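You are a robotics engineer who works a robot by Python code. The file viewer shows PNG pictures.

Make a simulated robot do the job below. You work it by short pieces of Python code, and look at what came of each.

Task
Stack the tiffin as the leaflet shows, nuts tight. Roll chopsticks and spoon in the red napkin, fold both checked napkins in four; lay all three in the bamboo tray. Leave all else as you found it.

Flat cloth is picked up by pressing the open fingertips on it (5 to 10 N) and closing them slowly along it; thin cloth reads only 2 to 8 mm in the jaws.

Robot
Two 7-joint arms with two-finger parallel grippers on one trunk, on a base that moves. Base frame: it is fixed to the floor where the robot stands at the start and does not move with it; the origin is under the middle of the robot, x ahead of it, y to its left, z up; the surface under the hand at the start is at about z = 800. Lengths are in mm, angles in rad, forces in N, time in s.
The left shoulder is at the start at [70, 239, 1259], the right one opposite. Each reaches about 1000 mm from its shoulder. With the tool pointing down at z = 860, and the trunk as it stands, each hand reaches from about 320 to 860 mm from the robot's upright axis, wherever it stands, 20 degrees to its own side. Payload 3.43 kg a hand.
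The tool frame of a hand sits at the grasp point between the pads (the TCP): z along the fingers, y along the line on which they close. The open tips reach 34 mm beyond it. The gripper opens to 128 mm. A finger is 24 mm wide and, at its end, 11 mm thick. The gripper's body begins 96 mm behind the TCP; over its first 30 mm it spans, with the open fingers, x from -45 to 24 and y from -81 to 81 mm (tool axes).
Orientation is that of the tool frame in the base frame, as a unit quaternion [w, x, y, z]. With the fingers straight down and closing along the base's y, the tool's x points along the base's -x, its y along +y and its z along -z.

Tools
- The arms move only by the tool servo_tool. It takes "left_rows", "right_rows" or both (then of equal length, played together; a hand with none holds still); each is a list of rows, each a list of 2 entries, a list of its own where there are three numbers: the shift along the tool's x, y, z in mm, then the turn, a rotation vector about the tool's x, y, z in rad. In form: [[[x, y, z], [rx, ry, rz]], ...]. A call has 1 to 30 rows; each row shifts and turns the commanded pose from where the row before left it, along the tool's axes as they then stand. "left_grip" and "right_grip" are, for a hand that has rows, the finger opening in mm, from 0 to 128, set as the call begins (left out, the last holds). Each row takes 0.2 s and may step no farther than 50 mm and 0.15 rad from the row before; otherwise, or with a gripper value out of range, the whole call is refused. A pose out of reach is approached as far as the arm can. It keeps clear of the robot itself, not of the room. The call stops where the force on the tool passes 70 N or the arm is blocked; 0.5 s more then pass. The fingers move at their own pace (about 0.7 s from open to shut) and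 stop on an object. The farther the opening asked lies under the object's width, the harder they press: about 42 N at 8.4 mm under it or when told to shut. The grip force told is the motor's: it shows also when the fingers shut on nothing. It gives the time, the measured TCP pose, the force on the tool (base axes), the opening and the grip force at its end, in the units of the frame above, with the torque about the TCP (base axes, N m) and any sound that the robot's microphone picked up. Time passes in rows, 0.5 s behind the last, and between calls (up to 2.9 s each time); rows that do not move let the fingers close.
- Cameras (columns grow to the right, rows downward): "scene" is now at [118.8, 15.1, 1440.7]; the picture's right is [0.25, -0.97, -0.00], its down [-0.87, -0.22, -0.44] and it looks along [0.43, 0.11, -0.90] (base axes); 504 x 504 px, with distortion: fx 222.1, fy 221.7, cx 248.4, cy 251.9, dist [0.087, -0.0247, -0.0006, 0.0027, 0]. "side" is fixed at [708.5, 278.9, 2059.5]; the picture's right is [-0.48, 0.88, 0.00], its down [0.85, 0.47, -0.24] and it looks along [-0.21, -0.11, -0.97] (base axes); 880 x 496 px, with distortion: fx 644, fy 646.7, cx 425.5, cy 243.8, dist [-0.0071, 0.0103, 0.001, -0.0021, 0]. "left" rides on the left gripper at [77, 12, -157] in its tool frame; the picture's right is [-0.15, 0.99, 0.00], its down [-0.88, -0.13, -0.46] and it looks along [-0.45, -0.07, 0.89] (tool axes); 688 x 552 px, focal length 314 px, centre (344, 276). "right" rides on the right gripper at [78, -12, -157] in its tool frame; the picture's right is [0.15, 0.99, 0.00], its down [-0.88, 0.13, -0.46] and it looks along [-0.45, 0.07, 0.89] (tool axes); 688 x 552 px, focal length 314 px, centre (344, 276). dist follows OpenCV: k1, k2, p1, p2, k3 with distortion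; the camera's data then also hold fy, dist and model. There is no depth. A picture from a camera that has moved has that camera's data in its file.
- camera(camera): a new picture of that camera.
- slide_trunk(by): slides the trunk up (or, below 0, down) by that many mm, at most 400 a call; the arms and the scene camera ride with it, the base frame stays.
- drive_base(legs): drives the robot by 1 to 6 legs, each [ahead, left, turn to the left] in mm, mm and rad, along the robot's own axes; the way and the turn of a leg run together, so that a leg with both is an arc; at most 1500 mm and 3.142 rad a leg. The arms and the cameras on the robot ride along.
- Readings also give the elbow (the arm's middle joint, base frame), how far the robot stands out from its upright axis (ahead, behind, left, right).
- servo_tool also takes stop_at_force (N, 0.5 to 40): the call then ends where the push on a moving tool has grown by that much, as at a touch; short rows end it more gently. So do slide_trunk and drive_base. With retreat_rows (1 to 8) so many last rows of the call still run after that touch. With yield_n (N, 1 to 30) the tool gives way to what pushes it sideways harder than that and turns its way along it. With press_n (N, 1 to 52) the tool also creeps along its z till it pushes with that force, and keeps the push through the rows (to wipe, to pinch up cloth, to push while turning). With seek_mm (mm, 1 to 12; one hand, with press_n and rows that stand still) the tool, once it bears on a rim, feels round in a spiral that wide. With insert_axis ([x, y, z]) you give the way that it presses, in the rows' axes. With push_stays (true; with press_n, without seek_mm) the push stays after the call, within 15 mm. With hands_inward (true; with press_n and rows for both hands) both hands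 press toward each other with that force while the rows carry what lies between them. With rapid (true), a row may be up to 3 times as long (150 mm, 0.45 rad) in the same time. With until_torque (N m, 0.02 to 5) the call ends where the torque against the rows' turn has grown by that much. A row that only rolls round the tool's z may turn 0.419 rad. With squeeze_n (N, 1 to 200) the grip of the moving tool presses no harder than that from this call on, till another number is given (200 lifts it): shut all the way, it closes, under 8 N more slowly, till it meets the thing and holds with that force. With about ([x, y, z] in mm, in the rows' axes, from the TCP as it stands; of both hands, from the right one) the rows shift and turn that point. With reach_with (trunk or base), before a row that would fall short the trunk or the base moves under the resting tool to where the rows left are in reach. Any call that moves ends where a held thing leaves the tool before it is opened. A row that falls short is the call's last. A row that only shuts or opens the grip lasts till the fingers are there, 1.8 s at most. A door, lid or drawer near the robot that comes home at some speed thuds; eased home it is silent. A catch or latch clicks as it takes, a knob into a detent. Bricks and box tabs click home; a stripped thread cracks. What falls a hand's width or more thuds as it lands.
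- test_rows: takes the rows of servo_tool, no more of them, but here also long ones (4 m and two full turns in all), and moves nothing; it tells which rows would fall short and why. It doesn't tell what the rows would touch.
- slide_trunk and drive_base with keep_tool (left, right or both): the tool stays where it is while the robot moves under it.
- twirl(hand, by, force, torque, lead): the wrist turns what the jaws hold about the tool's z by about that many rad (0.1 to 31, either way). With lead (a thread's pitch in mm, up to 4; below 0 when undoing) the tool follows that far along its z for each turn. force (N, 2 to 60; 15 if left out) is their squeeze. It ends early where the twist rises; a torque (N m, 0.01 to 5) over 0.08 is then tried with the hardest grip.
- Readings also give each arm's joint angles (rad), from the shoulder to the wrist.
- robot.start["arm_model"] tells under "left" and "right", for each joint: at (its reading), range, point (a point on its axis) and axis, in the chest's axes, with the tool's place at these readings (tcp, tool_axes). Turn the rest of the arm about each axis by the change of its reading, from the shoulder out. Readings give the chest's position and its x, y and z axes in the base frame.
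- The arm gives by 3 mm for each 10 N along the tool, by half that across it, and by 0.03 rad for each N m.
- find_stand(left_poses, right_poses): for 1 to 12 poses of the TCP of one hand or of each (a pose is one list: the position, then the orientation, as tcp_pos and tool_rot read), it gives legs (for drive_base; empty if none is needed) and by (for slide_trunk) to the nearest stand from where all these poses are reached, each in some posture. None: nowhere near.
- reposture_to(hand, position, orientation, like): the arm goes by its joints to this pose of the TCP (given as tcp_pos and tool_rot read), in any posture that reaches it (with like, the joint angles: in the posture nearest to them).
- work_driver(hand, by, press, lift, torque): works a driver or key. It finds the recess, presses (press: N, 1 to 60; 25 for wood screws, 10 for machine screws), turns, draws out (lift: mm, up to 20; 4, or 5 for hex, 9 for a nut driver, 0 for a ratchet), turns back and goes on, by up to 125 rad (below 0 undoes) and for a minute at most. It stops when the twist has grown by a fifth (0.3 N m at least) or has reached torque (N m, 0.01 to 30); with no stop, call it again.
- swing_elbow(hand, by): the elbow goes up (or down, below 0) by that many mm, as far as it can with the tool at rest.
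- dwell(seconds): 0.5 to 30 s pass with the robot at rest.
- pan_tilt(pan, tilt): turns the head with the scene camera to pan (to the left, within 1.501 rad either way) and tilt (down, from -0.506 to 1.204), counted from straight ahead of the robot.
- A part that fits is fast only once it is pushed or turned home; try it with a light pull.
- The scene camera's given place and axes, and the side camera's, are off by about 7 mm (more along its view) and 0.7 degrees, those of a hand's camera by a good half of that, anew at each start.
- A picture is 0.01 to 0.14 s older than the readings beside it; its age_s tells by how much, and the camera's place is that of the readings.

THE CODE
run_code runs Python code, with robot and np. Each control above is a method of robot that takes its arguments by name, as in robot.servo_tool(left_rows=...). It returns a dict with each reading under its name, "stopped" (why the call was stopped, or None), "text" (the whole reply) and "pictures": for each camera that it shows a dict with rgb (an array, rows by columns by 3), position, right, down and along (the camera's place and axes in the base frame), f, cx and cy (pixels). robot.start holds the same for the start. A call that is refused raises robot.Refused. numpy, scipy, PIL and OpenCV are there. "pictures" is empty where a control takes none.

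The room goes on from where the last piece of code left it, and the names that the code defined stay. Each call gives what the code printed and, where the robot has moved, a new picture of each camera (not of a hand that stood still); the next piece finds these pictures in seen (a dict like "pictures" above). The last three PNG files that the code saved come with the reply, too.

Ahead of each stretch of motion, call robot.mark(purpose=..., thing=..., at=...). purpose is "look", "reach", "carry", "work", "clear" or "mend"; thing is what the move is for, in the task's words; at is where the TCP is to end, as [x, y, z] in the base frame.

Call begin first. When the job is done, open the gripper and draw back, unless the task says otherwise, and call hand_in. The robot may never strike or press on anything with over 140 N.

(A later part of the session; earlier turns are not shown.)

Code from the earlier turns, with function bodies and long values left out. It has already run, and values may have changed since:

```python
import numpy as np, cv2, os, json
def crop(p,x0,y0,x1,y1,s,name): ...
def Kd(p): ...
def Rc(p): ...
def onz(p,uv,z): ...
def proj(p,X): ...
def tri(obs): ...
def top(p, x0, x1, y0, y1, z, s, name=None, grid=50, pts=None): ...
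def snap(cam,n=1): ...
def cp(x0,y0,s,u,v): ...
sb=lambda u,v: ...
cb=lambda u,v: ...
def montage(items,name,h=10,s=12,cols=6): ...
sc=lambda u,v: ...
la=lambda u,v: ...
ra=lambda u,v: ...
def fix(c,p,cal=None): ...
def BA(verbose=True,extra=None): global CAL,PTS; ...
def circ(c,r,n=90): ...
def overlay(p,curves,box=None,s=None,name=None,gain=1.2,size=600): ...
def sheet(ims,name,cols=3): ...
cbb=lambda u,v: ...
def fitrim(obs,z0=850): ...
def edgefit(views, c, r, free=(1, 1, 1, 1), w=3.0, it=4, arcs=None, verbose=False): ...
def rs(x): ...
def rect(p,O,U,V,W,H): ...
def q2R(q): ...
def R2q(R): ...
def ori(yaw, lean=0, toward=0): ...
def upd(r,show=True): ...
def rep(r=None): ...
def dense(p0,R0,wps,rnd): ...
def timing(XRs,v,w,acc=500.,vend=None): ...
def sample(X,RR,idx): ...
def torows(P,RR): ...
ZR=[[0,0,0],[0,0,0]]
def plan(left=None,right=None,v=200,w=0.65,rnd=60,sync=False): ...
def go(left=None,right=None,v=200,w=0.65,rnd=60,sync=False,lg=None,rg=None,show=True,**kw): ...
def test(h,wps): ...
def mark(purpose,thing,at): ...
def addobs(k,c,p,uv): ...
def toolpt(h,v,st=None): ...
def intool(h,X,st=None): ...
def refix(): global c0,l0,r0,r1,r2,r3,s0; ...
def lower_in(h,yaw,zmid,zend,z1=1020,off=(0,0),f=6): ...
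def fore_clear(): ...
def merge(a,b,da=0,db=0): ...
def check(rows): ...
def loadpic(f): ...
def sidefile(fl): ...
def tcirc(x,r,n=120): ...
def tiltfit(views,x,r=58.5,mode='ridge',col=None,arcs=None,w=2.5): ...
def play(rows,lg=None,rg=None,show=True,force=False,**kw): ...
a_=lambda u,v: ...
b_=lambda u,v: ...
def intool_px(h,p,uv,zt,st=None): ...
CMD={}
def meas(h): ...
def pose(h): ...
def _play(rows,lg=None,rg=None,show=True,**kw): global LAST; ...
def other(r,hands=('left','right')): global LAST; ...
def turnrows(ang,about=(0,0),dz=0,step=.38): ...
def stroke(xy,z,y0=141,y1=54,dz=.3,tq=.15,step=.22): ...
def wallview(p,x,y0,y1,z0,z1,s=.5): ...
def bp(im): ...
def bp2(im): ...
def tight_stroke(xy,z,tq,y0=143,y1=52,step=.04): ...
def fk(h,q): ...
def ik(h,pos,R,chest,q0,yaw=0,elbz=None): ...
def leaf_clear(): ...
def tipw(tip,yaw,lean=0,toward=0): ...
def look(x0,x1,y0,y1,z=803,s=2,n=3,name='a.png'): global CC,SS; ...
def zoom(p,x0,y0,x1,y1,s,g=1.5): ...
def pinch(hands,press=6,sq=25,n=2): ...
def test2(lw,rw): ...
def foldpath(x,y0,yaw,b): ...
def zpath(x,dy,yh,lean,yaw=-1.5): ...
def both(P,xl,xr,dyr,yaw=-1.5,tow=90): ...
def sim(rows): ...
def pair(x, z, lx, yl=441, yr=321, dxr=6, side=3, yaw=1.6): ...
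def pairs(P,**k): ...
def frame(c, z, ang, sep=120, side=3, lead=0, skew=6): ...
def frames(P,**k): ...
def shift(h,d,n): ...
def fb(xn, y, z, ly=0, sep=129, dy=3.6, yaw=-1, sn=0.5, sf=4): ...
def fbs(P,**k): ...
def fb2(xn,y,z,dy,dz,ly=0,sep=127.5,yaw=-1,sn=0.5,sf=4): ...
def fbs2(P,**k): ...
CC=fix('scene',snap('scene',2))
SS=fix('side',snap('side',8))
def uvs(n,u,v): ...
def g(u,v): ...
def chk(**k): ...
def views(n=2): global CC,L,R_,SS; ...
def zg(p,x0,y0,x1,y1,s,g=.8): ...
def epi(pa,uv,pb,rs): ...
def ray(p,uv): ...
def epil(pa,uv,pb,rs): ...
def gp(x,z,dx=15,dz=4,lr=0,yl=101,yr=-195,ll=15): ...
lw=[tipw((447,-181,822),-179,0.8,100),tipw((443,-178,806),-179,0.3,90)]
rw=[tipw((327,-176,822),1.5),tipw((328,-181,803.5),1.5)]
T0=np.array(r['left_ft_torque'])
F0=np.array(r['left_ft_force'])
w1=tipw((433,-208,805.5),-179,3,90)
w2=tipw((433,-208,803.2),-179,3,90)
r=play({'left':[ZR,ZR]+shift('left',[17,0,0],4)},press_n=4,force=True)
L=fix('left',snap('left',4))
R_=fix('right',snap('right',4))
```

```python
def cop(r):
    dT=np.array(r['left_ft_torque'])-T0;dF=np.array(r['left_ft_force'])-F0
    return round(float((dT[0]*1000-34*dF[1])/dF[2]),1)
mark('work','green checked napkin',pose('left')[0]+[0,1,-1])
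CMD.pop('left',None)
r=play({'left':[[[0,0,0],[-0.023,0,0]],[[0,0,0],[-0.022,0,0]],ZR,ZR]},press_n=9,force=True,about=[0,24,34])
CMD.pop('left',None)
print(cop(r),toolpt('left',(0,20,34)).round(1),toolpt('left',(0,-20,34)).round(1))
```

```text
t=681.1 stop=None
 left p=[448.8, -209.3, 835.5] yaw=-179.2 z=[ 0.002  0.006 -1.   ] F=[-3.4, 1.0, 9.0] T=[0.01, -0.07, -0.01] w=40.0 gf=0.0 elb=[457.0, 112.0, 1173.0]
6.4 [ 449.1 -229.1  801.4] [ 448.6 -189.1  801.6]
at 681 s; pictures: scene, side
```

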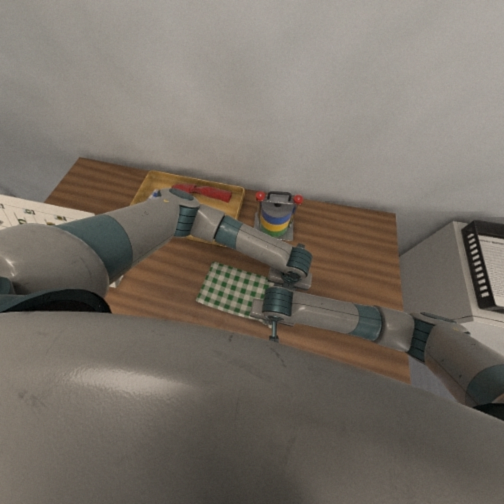

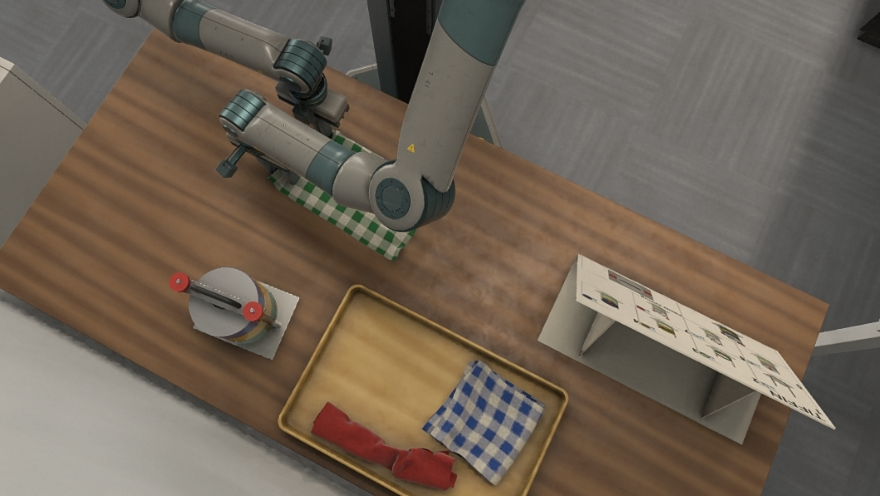

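```python
mark('work','green checked napkin',meas('left')[0]+[0,19,0])
r=play({'left':shift('left',[0,19,0],10)+[ZR]},lg=0,press_n=9,squeeze_n=7,force=True)
CMD.pop('left',None)
L=fix('left',snap('left',4));R_=fix('right',snap('right',4))
sheet([zg(R_,260,170,440,350,5),zg(L,260,170,440,350,5)],'b.png',2)
```

```text
t=683.5 stop=None
 left p=[449.3, -191.7, 835.6] yaw=-179.1 z=[ 0.006  0.002 -1.   ] F=[-0.4, -2.3, 8.4] T=[-0.05, -0.11, 0.0] w=11.5 gf=8.1 elb=[457.0, 130.0, 1175.0]
at 684 s; pictures: scene, left, side, b.png
```

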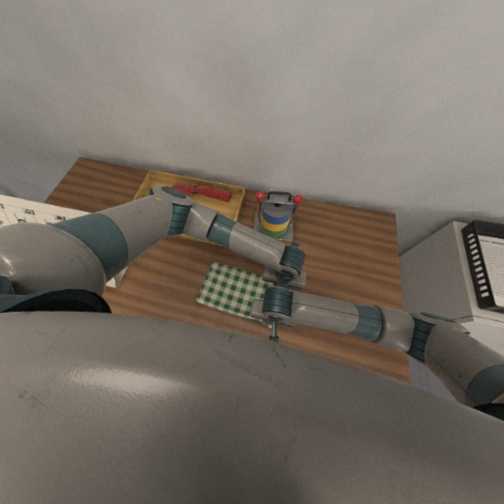

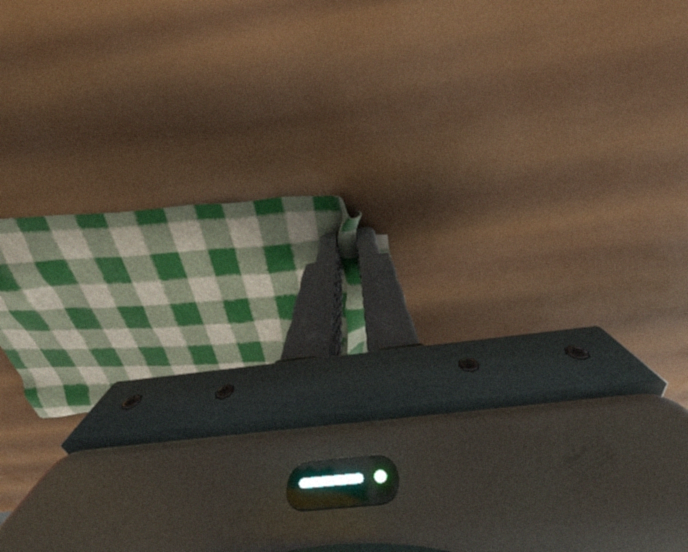

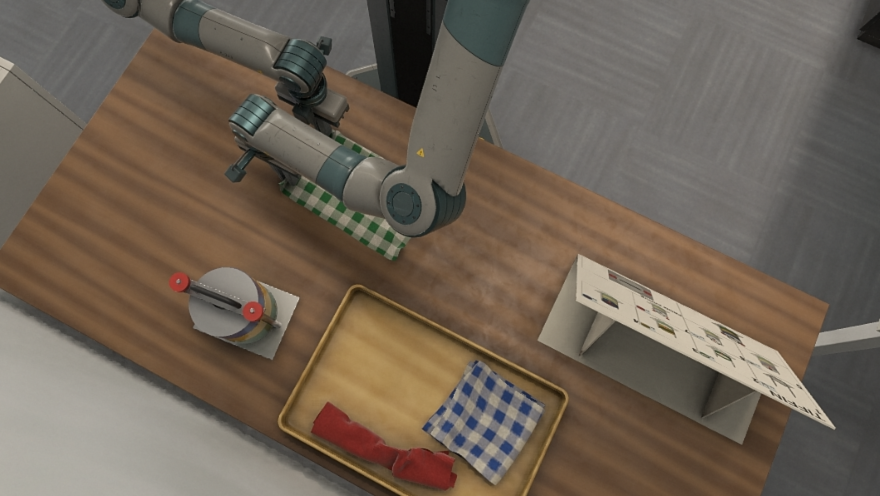

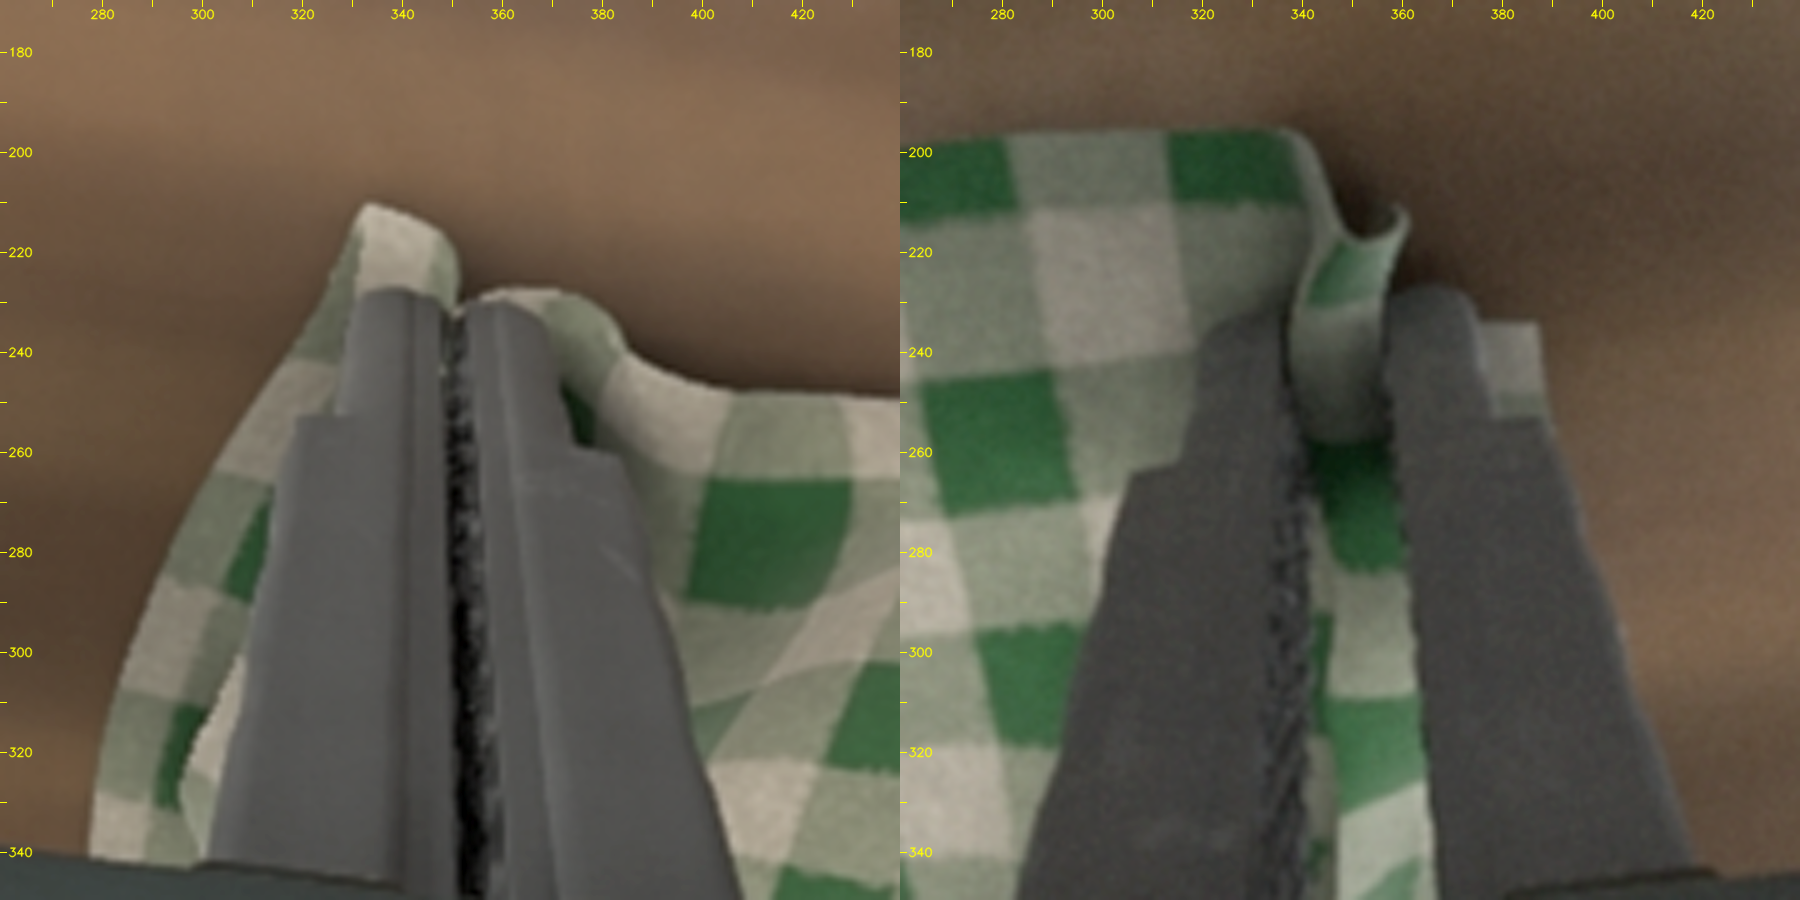

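```python
r=play({'left':[ZR]*2},lg=0,press_n=8,squeeze_n=25,force=True)
CMD.pop('left',None)
L=fix('left',snap('left',4));R_=fix('right',snap('right',4))
sheet([zg(R_,260,170,440,350,5),zg(L,260,170,440,350,5)],'b.png',2)
```

```text
t=684.1 stop=None
 left p=[449.2, -190.6, 835.6] yaw=-179.2 z=[ 0.006  0.004 -1.   ] F=[-0.8, -2.3, 8.7] T=[-0.01, -0.16, -0.01] w=9.8 gf=21.7 elb=[457.0, 131.0, 1175.0]
at 684 s; pictures: scene, side, b.png
```

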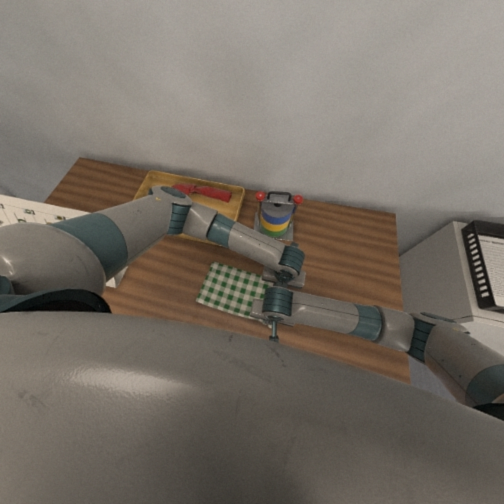

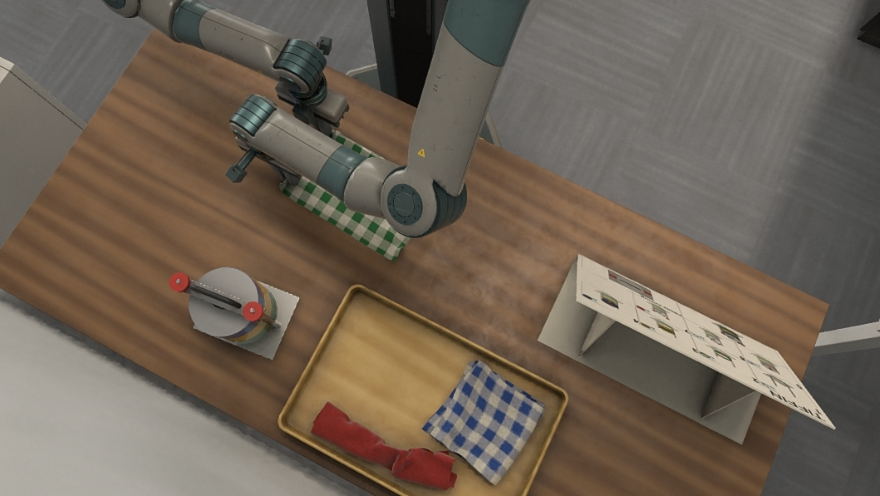

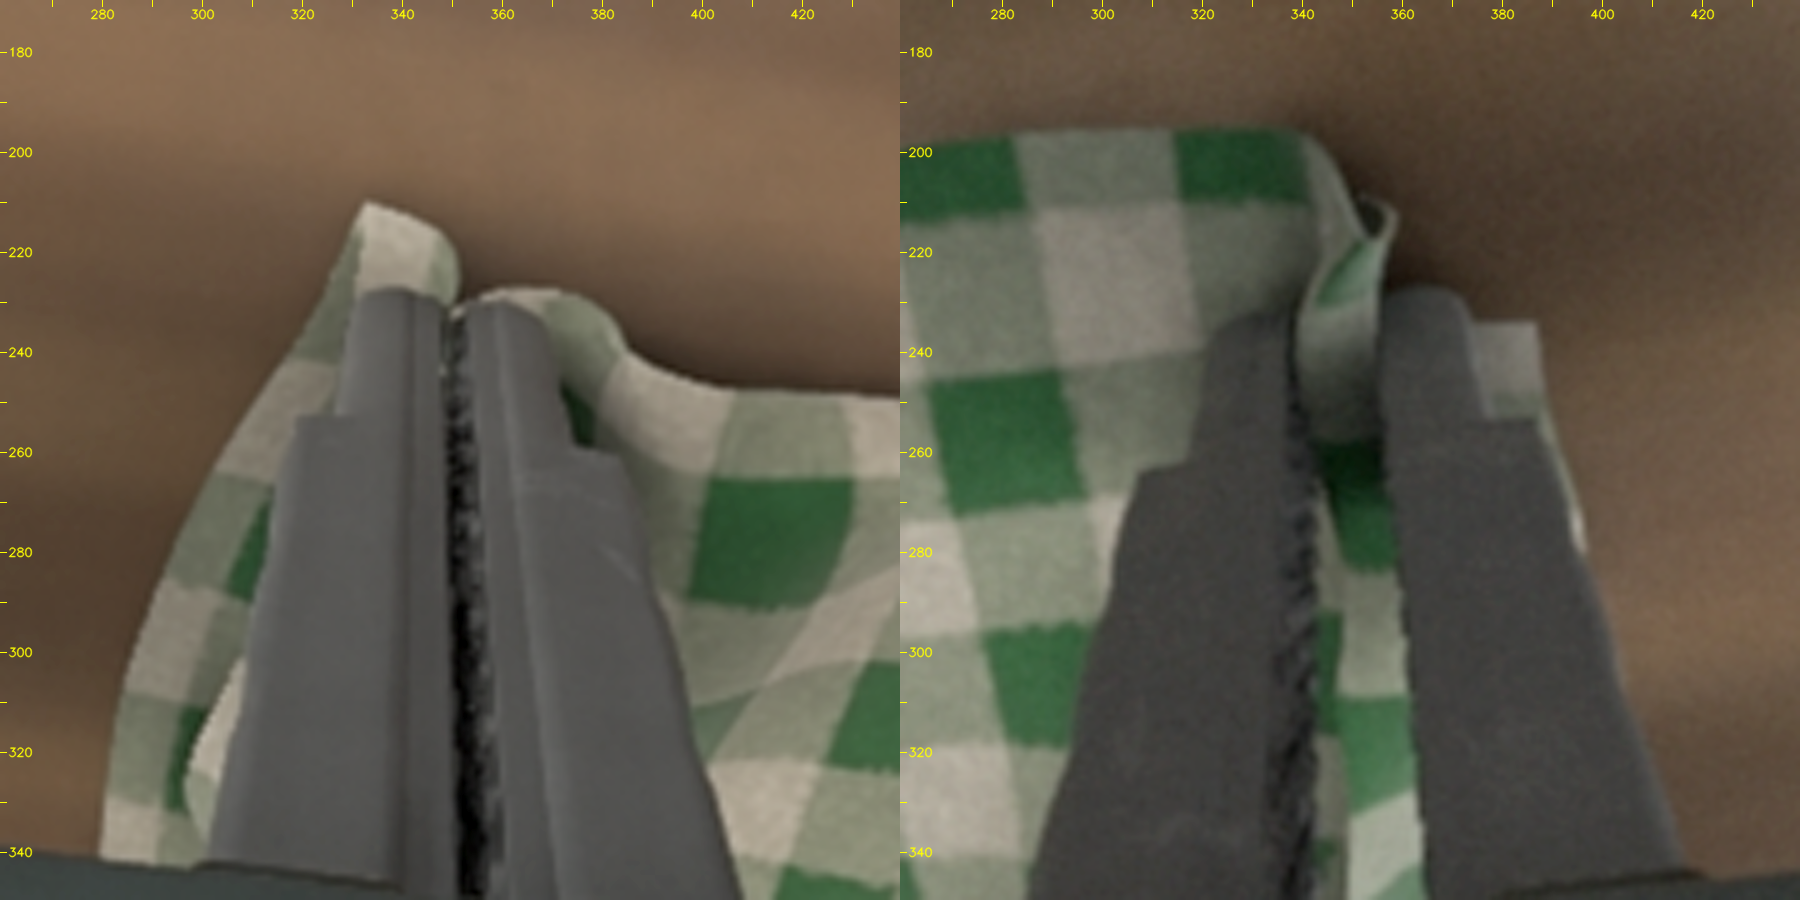

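```python
r=play({'left':[ZR]*3},lg=0,press_n=7,squeeze_n=200,force=True)
CMD.pop('left',None)
L=fix('left',snap('left',4));R_=fix('right',snap('right',4))
sheet([zg(L,310,180,400,300,8,0.6)],'b.png',1)
```

```text
t=685.1 stop=None
 left p=[449.2, -189.8, 835.8] yaw=-179.0 z=[ 0.004  0.008 -1.   ] F=[0.0, 0.1, 7.1] T=[0.09, -0.11, -0.01] w=7.5 gf=41.9 elb=[457.0, 131.0, 1175.0]
at 685 s; pictures: scene, side, b.png
```

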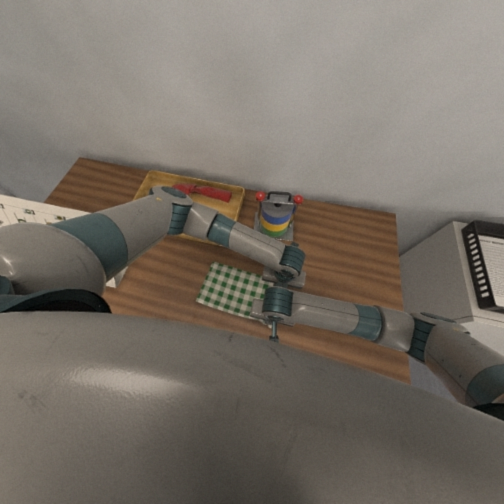

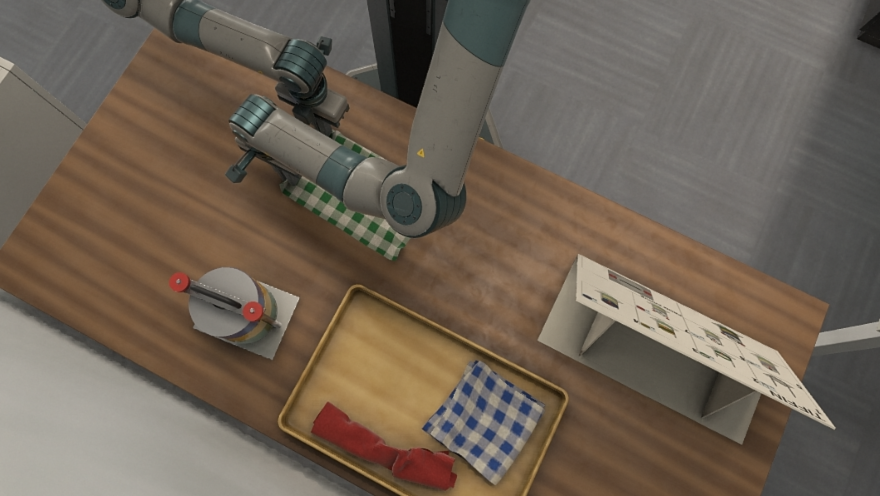

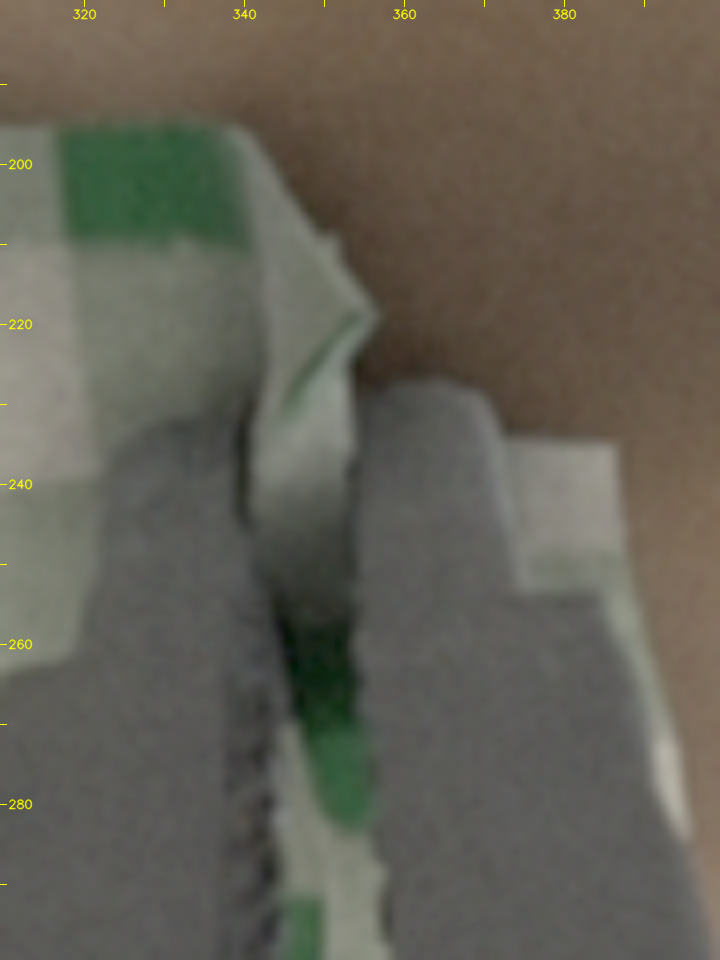

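```python
for h in('left','right'):CMD.pop(h,None)
lw=[tipw((450,-188,816),-179,0.4,100),tipw((451,-179,843),-179,1.2,170)]
rw=[tipw((328,-180,818),1.5),tipw((328,-172,843),1.5)]
mark('carry','green checked napkin',lw[-1][0])
r=go(left=lw,right=rw,v=50,w=0.4,rnd=10,sync=True)
views(3)
sheet([zg(R_,260,150,440,350,5),zg(L,260,150,440,350,5)],'b.png',2)
```

```text
t=686.6 stop=None
 left p=[451.7, -178.0, 874.0] yaw=-179.0 z=[-0.02   0.004 -1.   ] F=[-0.3, 0.2, -1.2] T=[-0.04, -0.01, 0.0] w=2.5 gf=41.5 elb=[469.0, 149.0, 1194.0]
 right p=[328.5, -172.0, 876.7] yaw=1.7 z=[-0.01   0.004 -1.   ] F=[-0.1, -0.7, 0.0] T=[0.1, -0.08, -0.02] w=2.0 gf=25.3 elb=[344.0, -510.1, 1093.0]
at 687 s; pictures: scene, right, left, side, b.png
```

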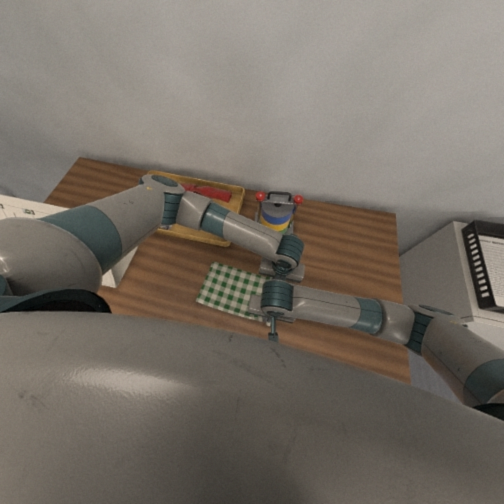

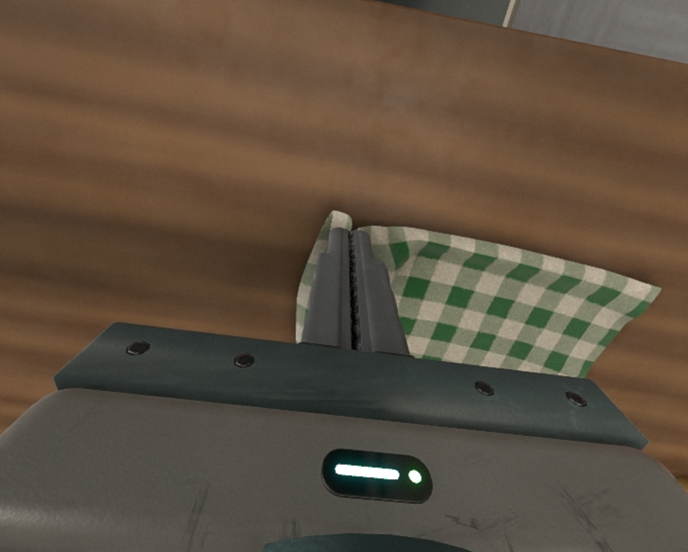

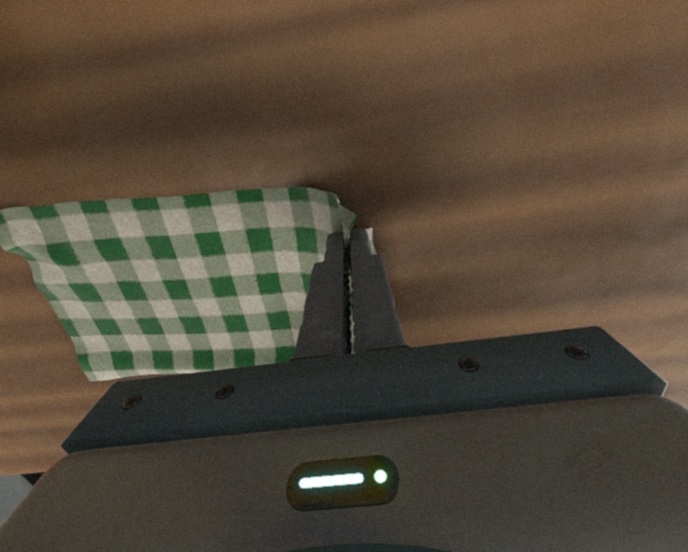

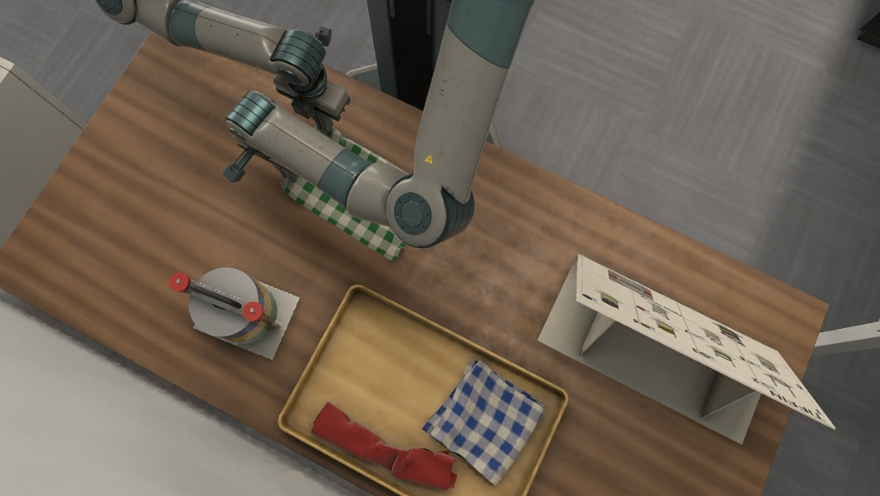

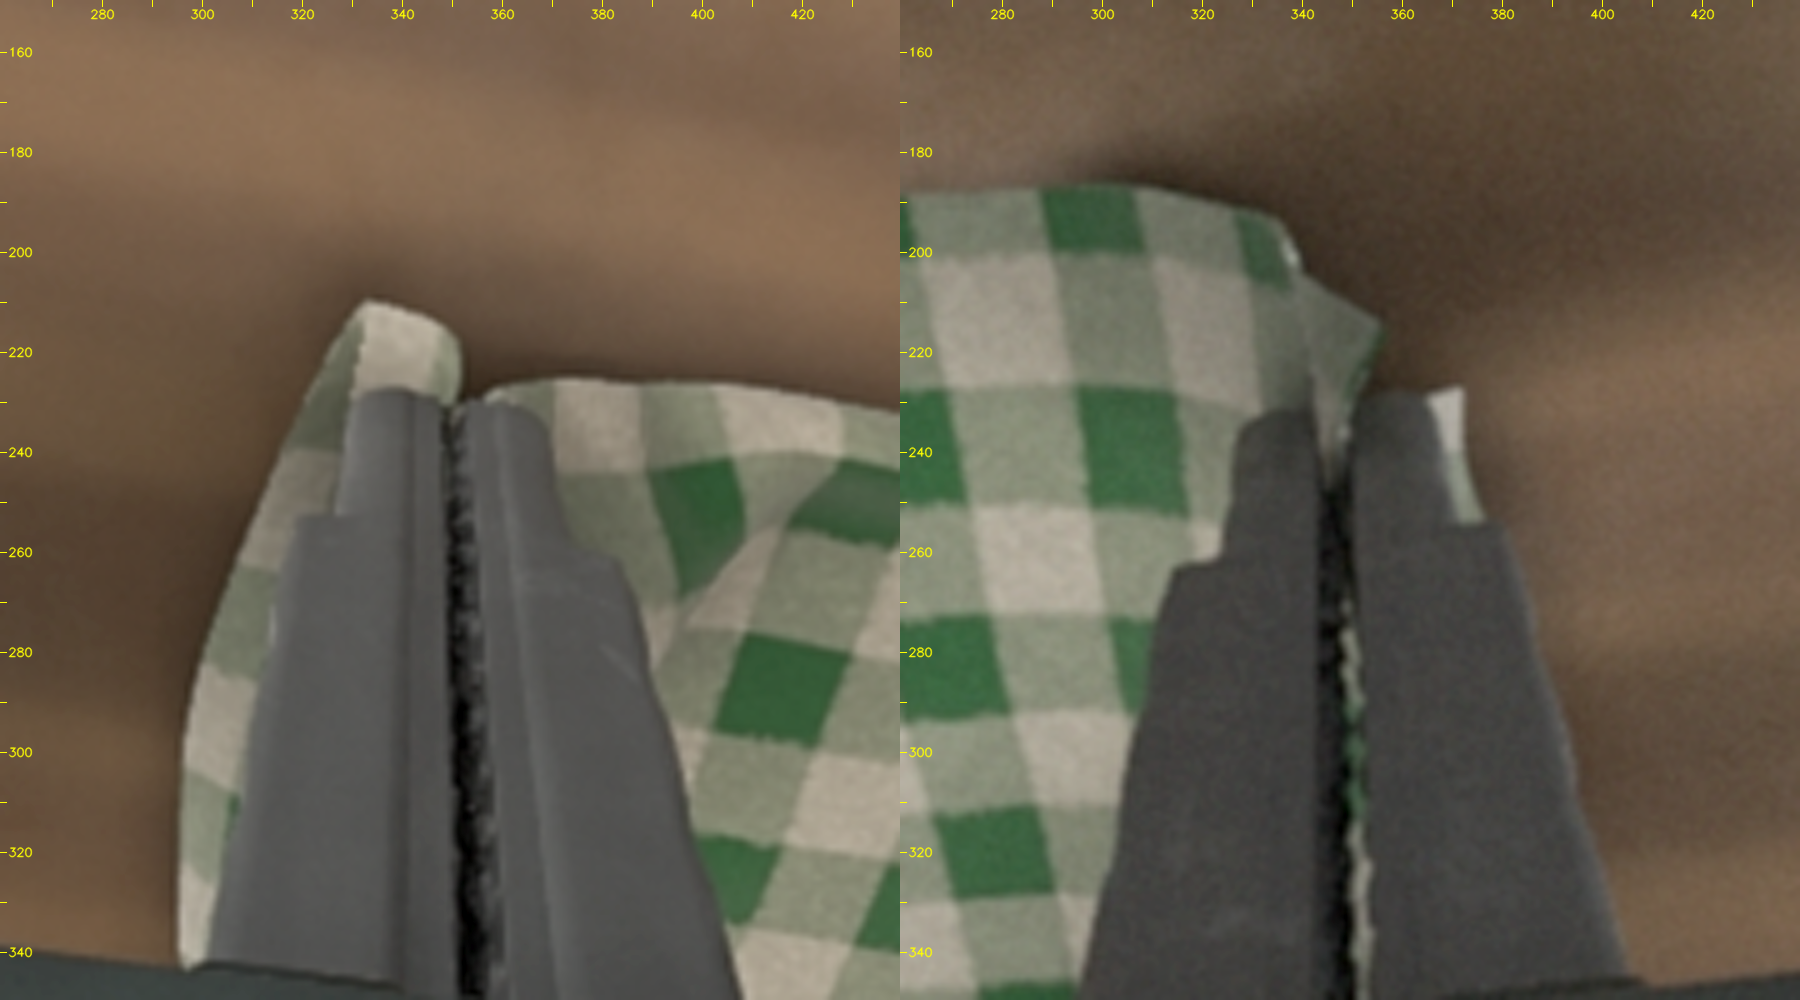

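```python
def nf(xn,y,z,dy=0,dz=0,ly=0,sep=123.5,yaw=1,sn=0.5,sf=2.5,off=(0,0)):
    # right hand near (crease), left hand far; returns (left,right)
    o=np.array([off[0],off[1],0.])
    return (tipw(np.array((xn+np.sqrt(sep**2-dy**2-dz**2),y+dy,z+dz))-o,-180+yaw,np.hypot(sf,ly),np.degrees(np.arctan2(ly,-sf))),
            tipw(np.array((xn,y,z))-o,yaw,np.hypot(sn,ly),np.degrees(np.arctan2(ly,sn))))
def nfs(P,**k):
    W=[nf(*p,**k) for p in P];return dict(left=[w[0] for w in W],right=[w[1] for w in W])
lift=nfs([(340,-165,920,-5,0),(385,-185,1050,-3,0),(430,-210,1150,0,0)])
off=(52,290)
lay=nfs([(612,70,1135),(612,85,1095),(612,140,1060),(612,290,950),(612,200,900),(612,130,808)],off=off)
print(test2(lift['left']+lay['left'],lift['right']+lay['right']))
```

```text
every row is in reach
at 687 s; pictures: scene, side
```

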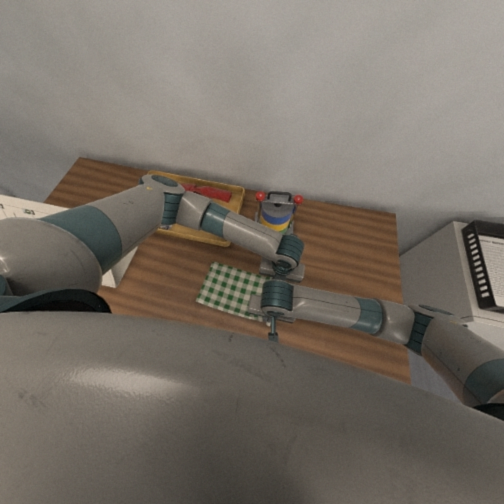

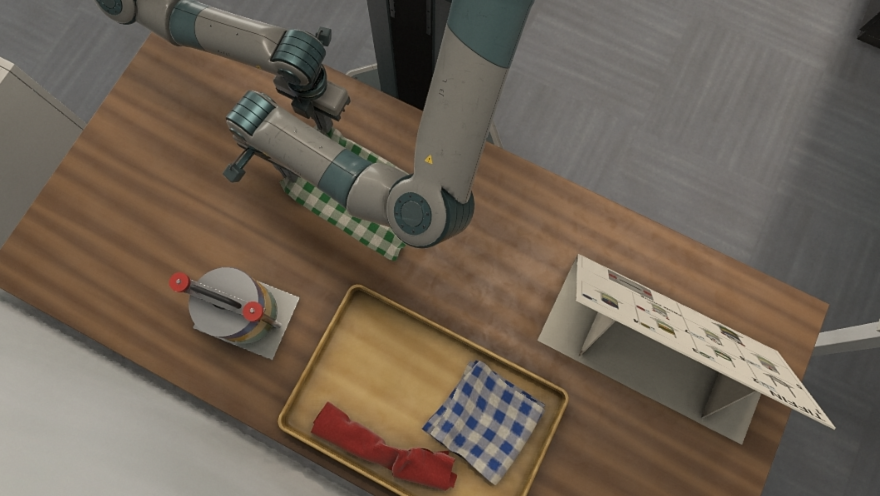

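```python
mark('carry','green checked napkin',lift['left'][-1][0])
r=go(**lift,v=150,w=0.4,rnd=50,sync=True)
views(3)
sheet([zg(R_,260,130,460,330,4.5),zg(L,240,130,440,330,4.5)],'b.png',2)
sheet([zg(CC,230,190,350,310,8),zg(SS,130,60,330,220,4.5)],'a.png',2)
```

```text
t=690.0 stop=None
 left p=[555.1, -210.2, 1182.3] yaw=-179.0 z=[-0.044  0.004 -0.999] F=[-0.7, 0.1, -0.9] T=[-0.01, -0.11, 0.01] w=2.5 gf=41.7 elb=[551.0, 125.0, 1379.0]
 right p=[430.8, -210.3, 1183.6] yaw=1.3 z=[ 0.006  0.004 -1.   ] F=[-0.2, -0.3, -0.1] T=[0.06, -0.06, -0.01] w=2.0 gf=25.9 elb=[536.0, -528.0, 1389.0]
at 691 s; pictures: scene, right, left, side, b.png, a.png
```

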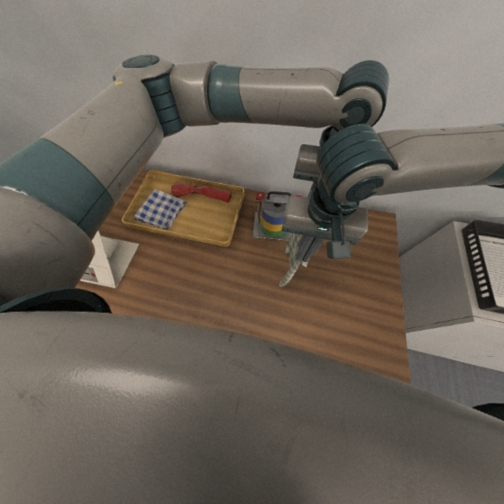

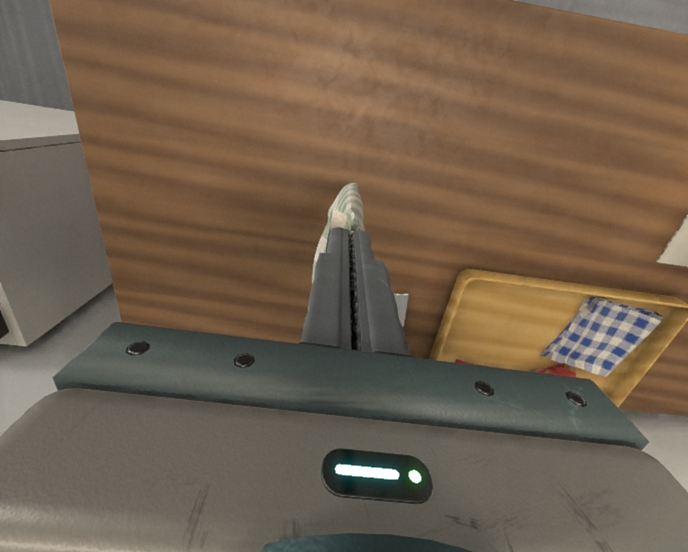

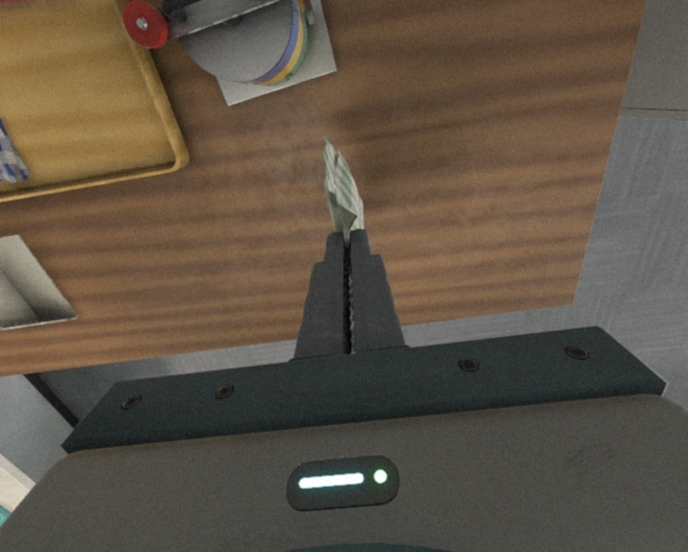

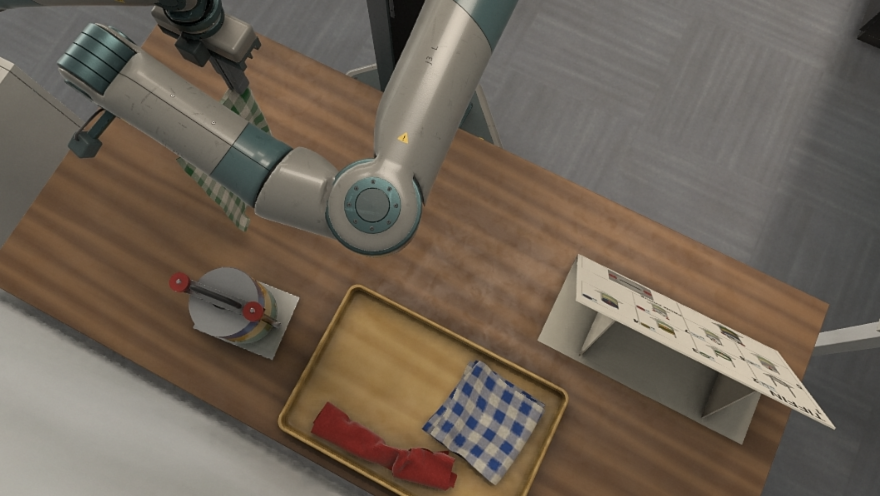

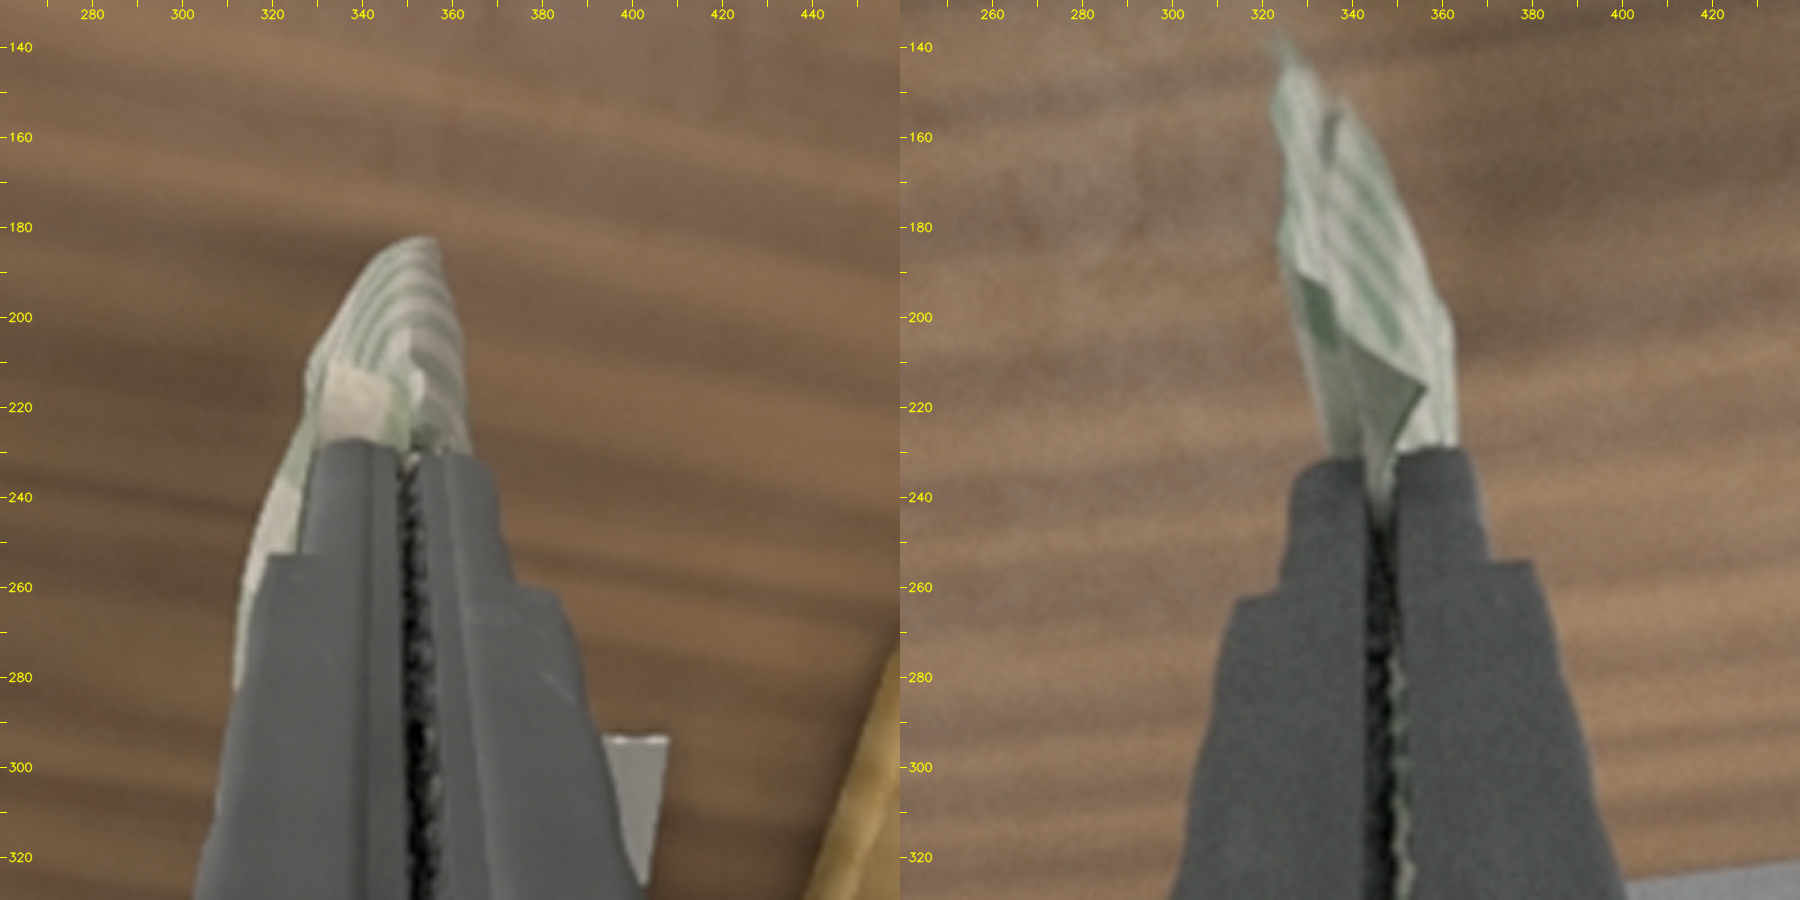

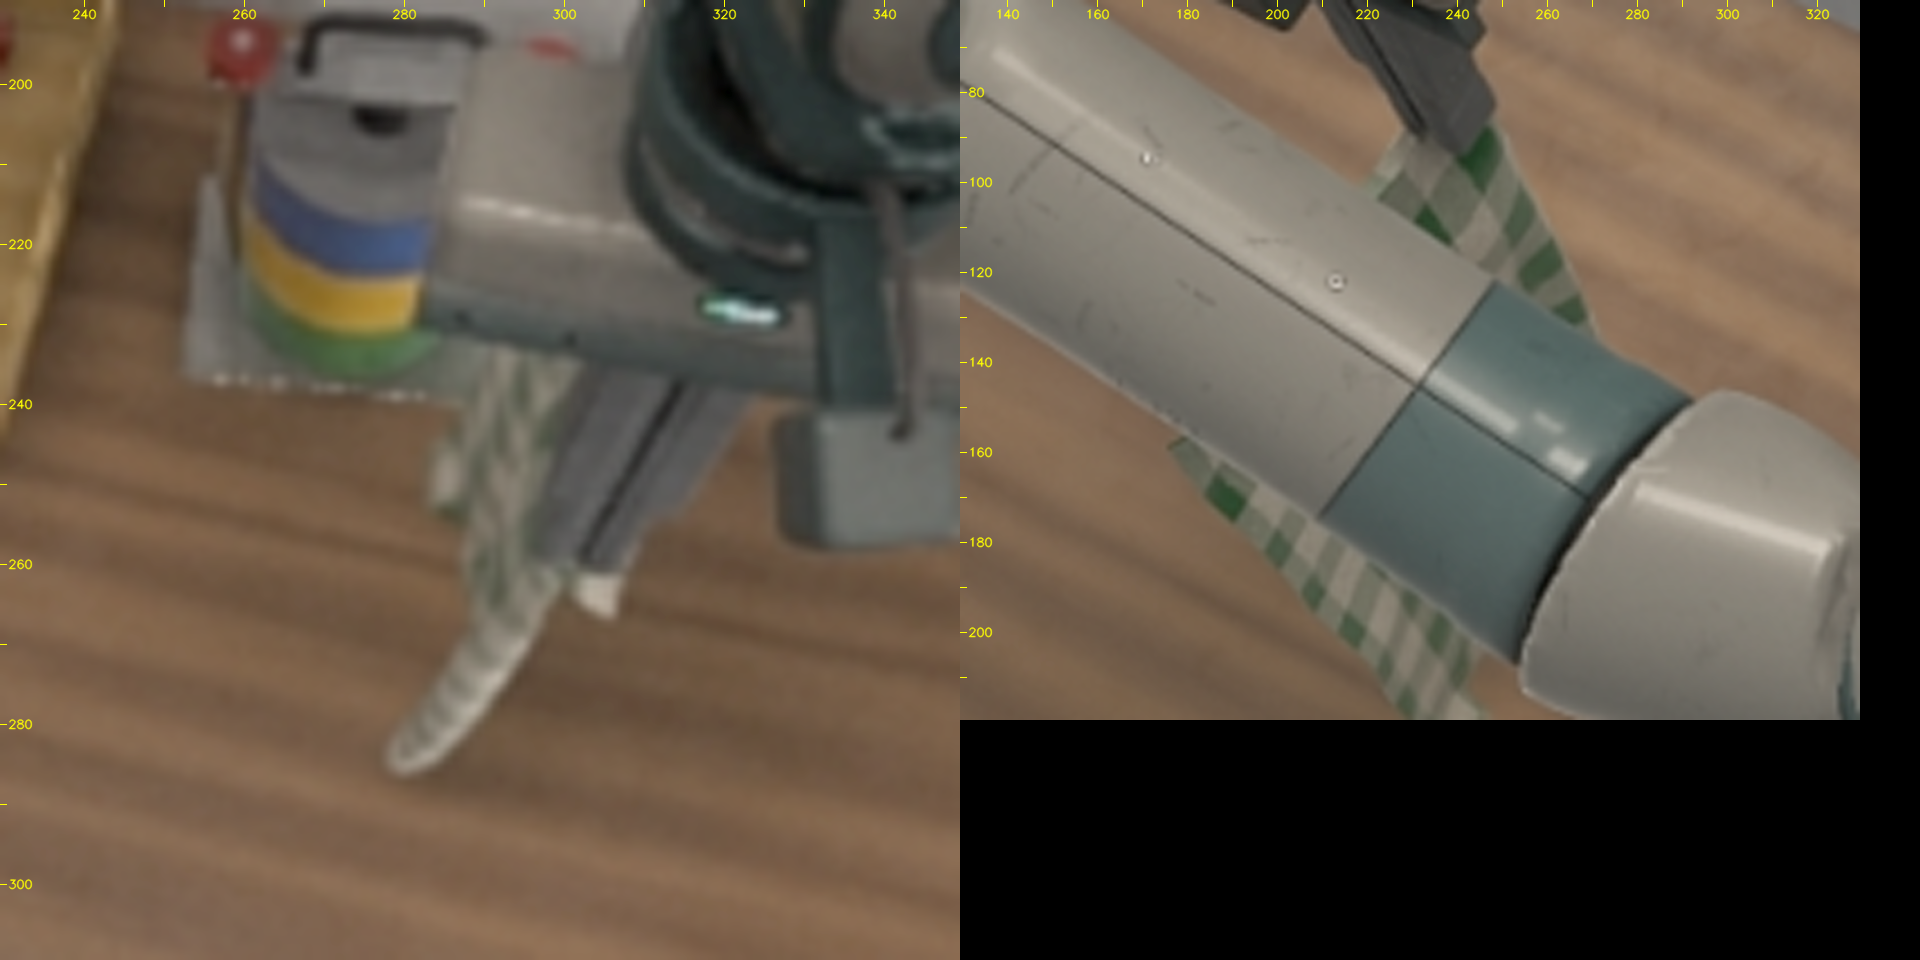

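```python
print('far top',tri([(L,(324,136)),(SS,(245,231))]))
print('crease',tri([(R_,(355,182.5)),(CC,(279.5,286))]))
epil(L,(337,151),SS,(440,460,480,500))
sheet([zg(SS,215,190,275,245,14),zg(L,310,125,365,190,12,0.7)],'a.png',2)
```

```text
far top (array([ 597.13417456, -186.93327485,  863.04234128]), [1.0, 1.0])
crease (array([ 444.52509374, -193.29294728,  862.5088078 ]), [0.9, 0.9])
   440 [ 582. -203.  902.] [236.  214.9]
   460 [ 579. -203.  882.] [240.1 216.9]
   480 [ 576. -202.  862.] [244.1 218.8]
   500 [ 574. -201.  842.] [248.  220.6]
at 691 s; pictures: a.png
```

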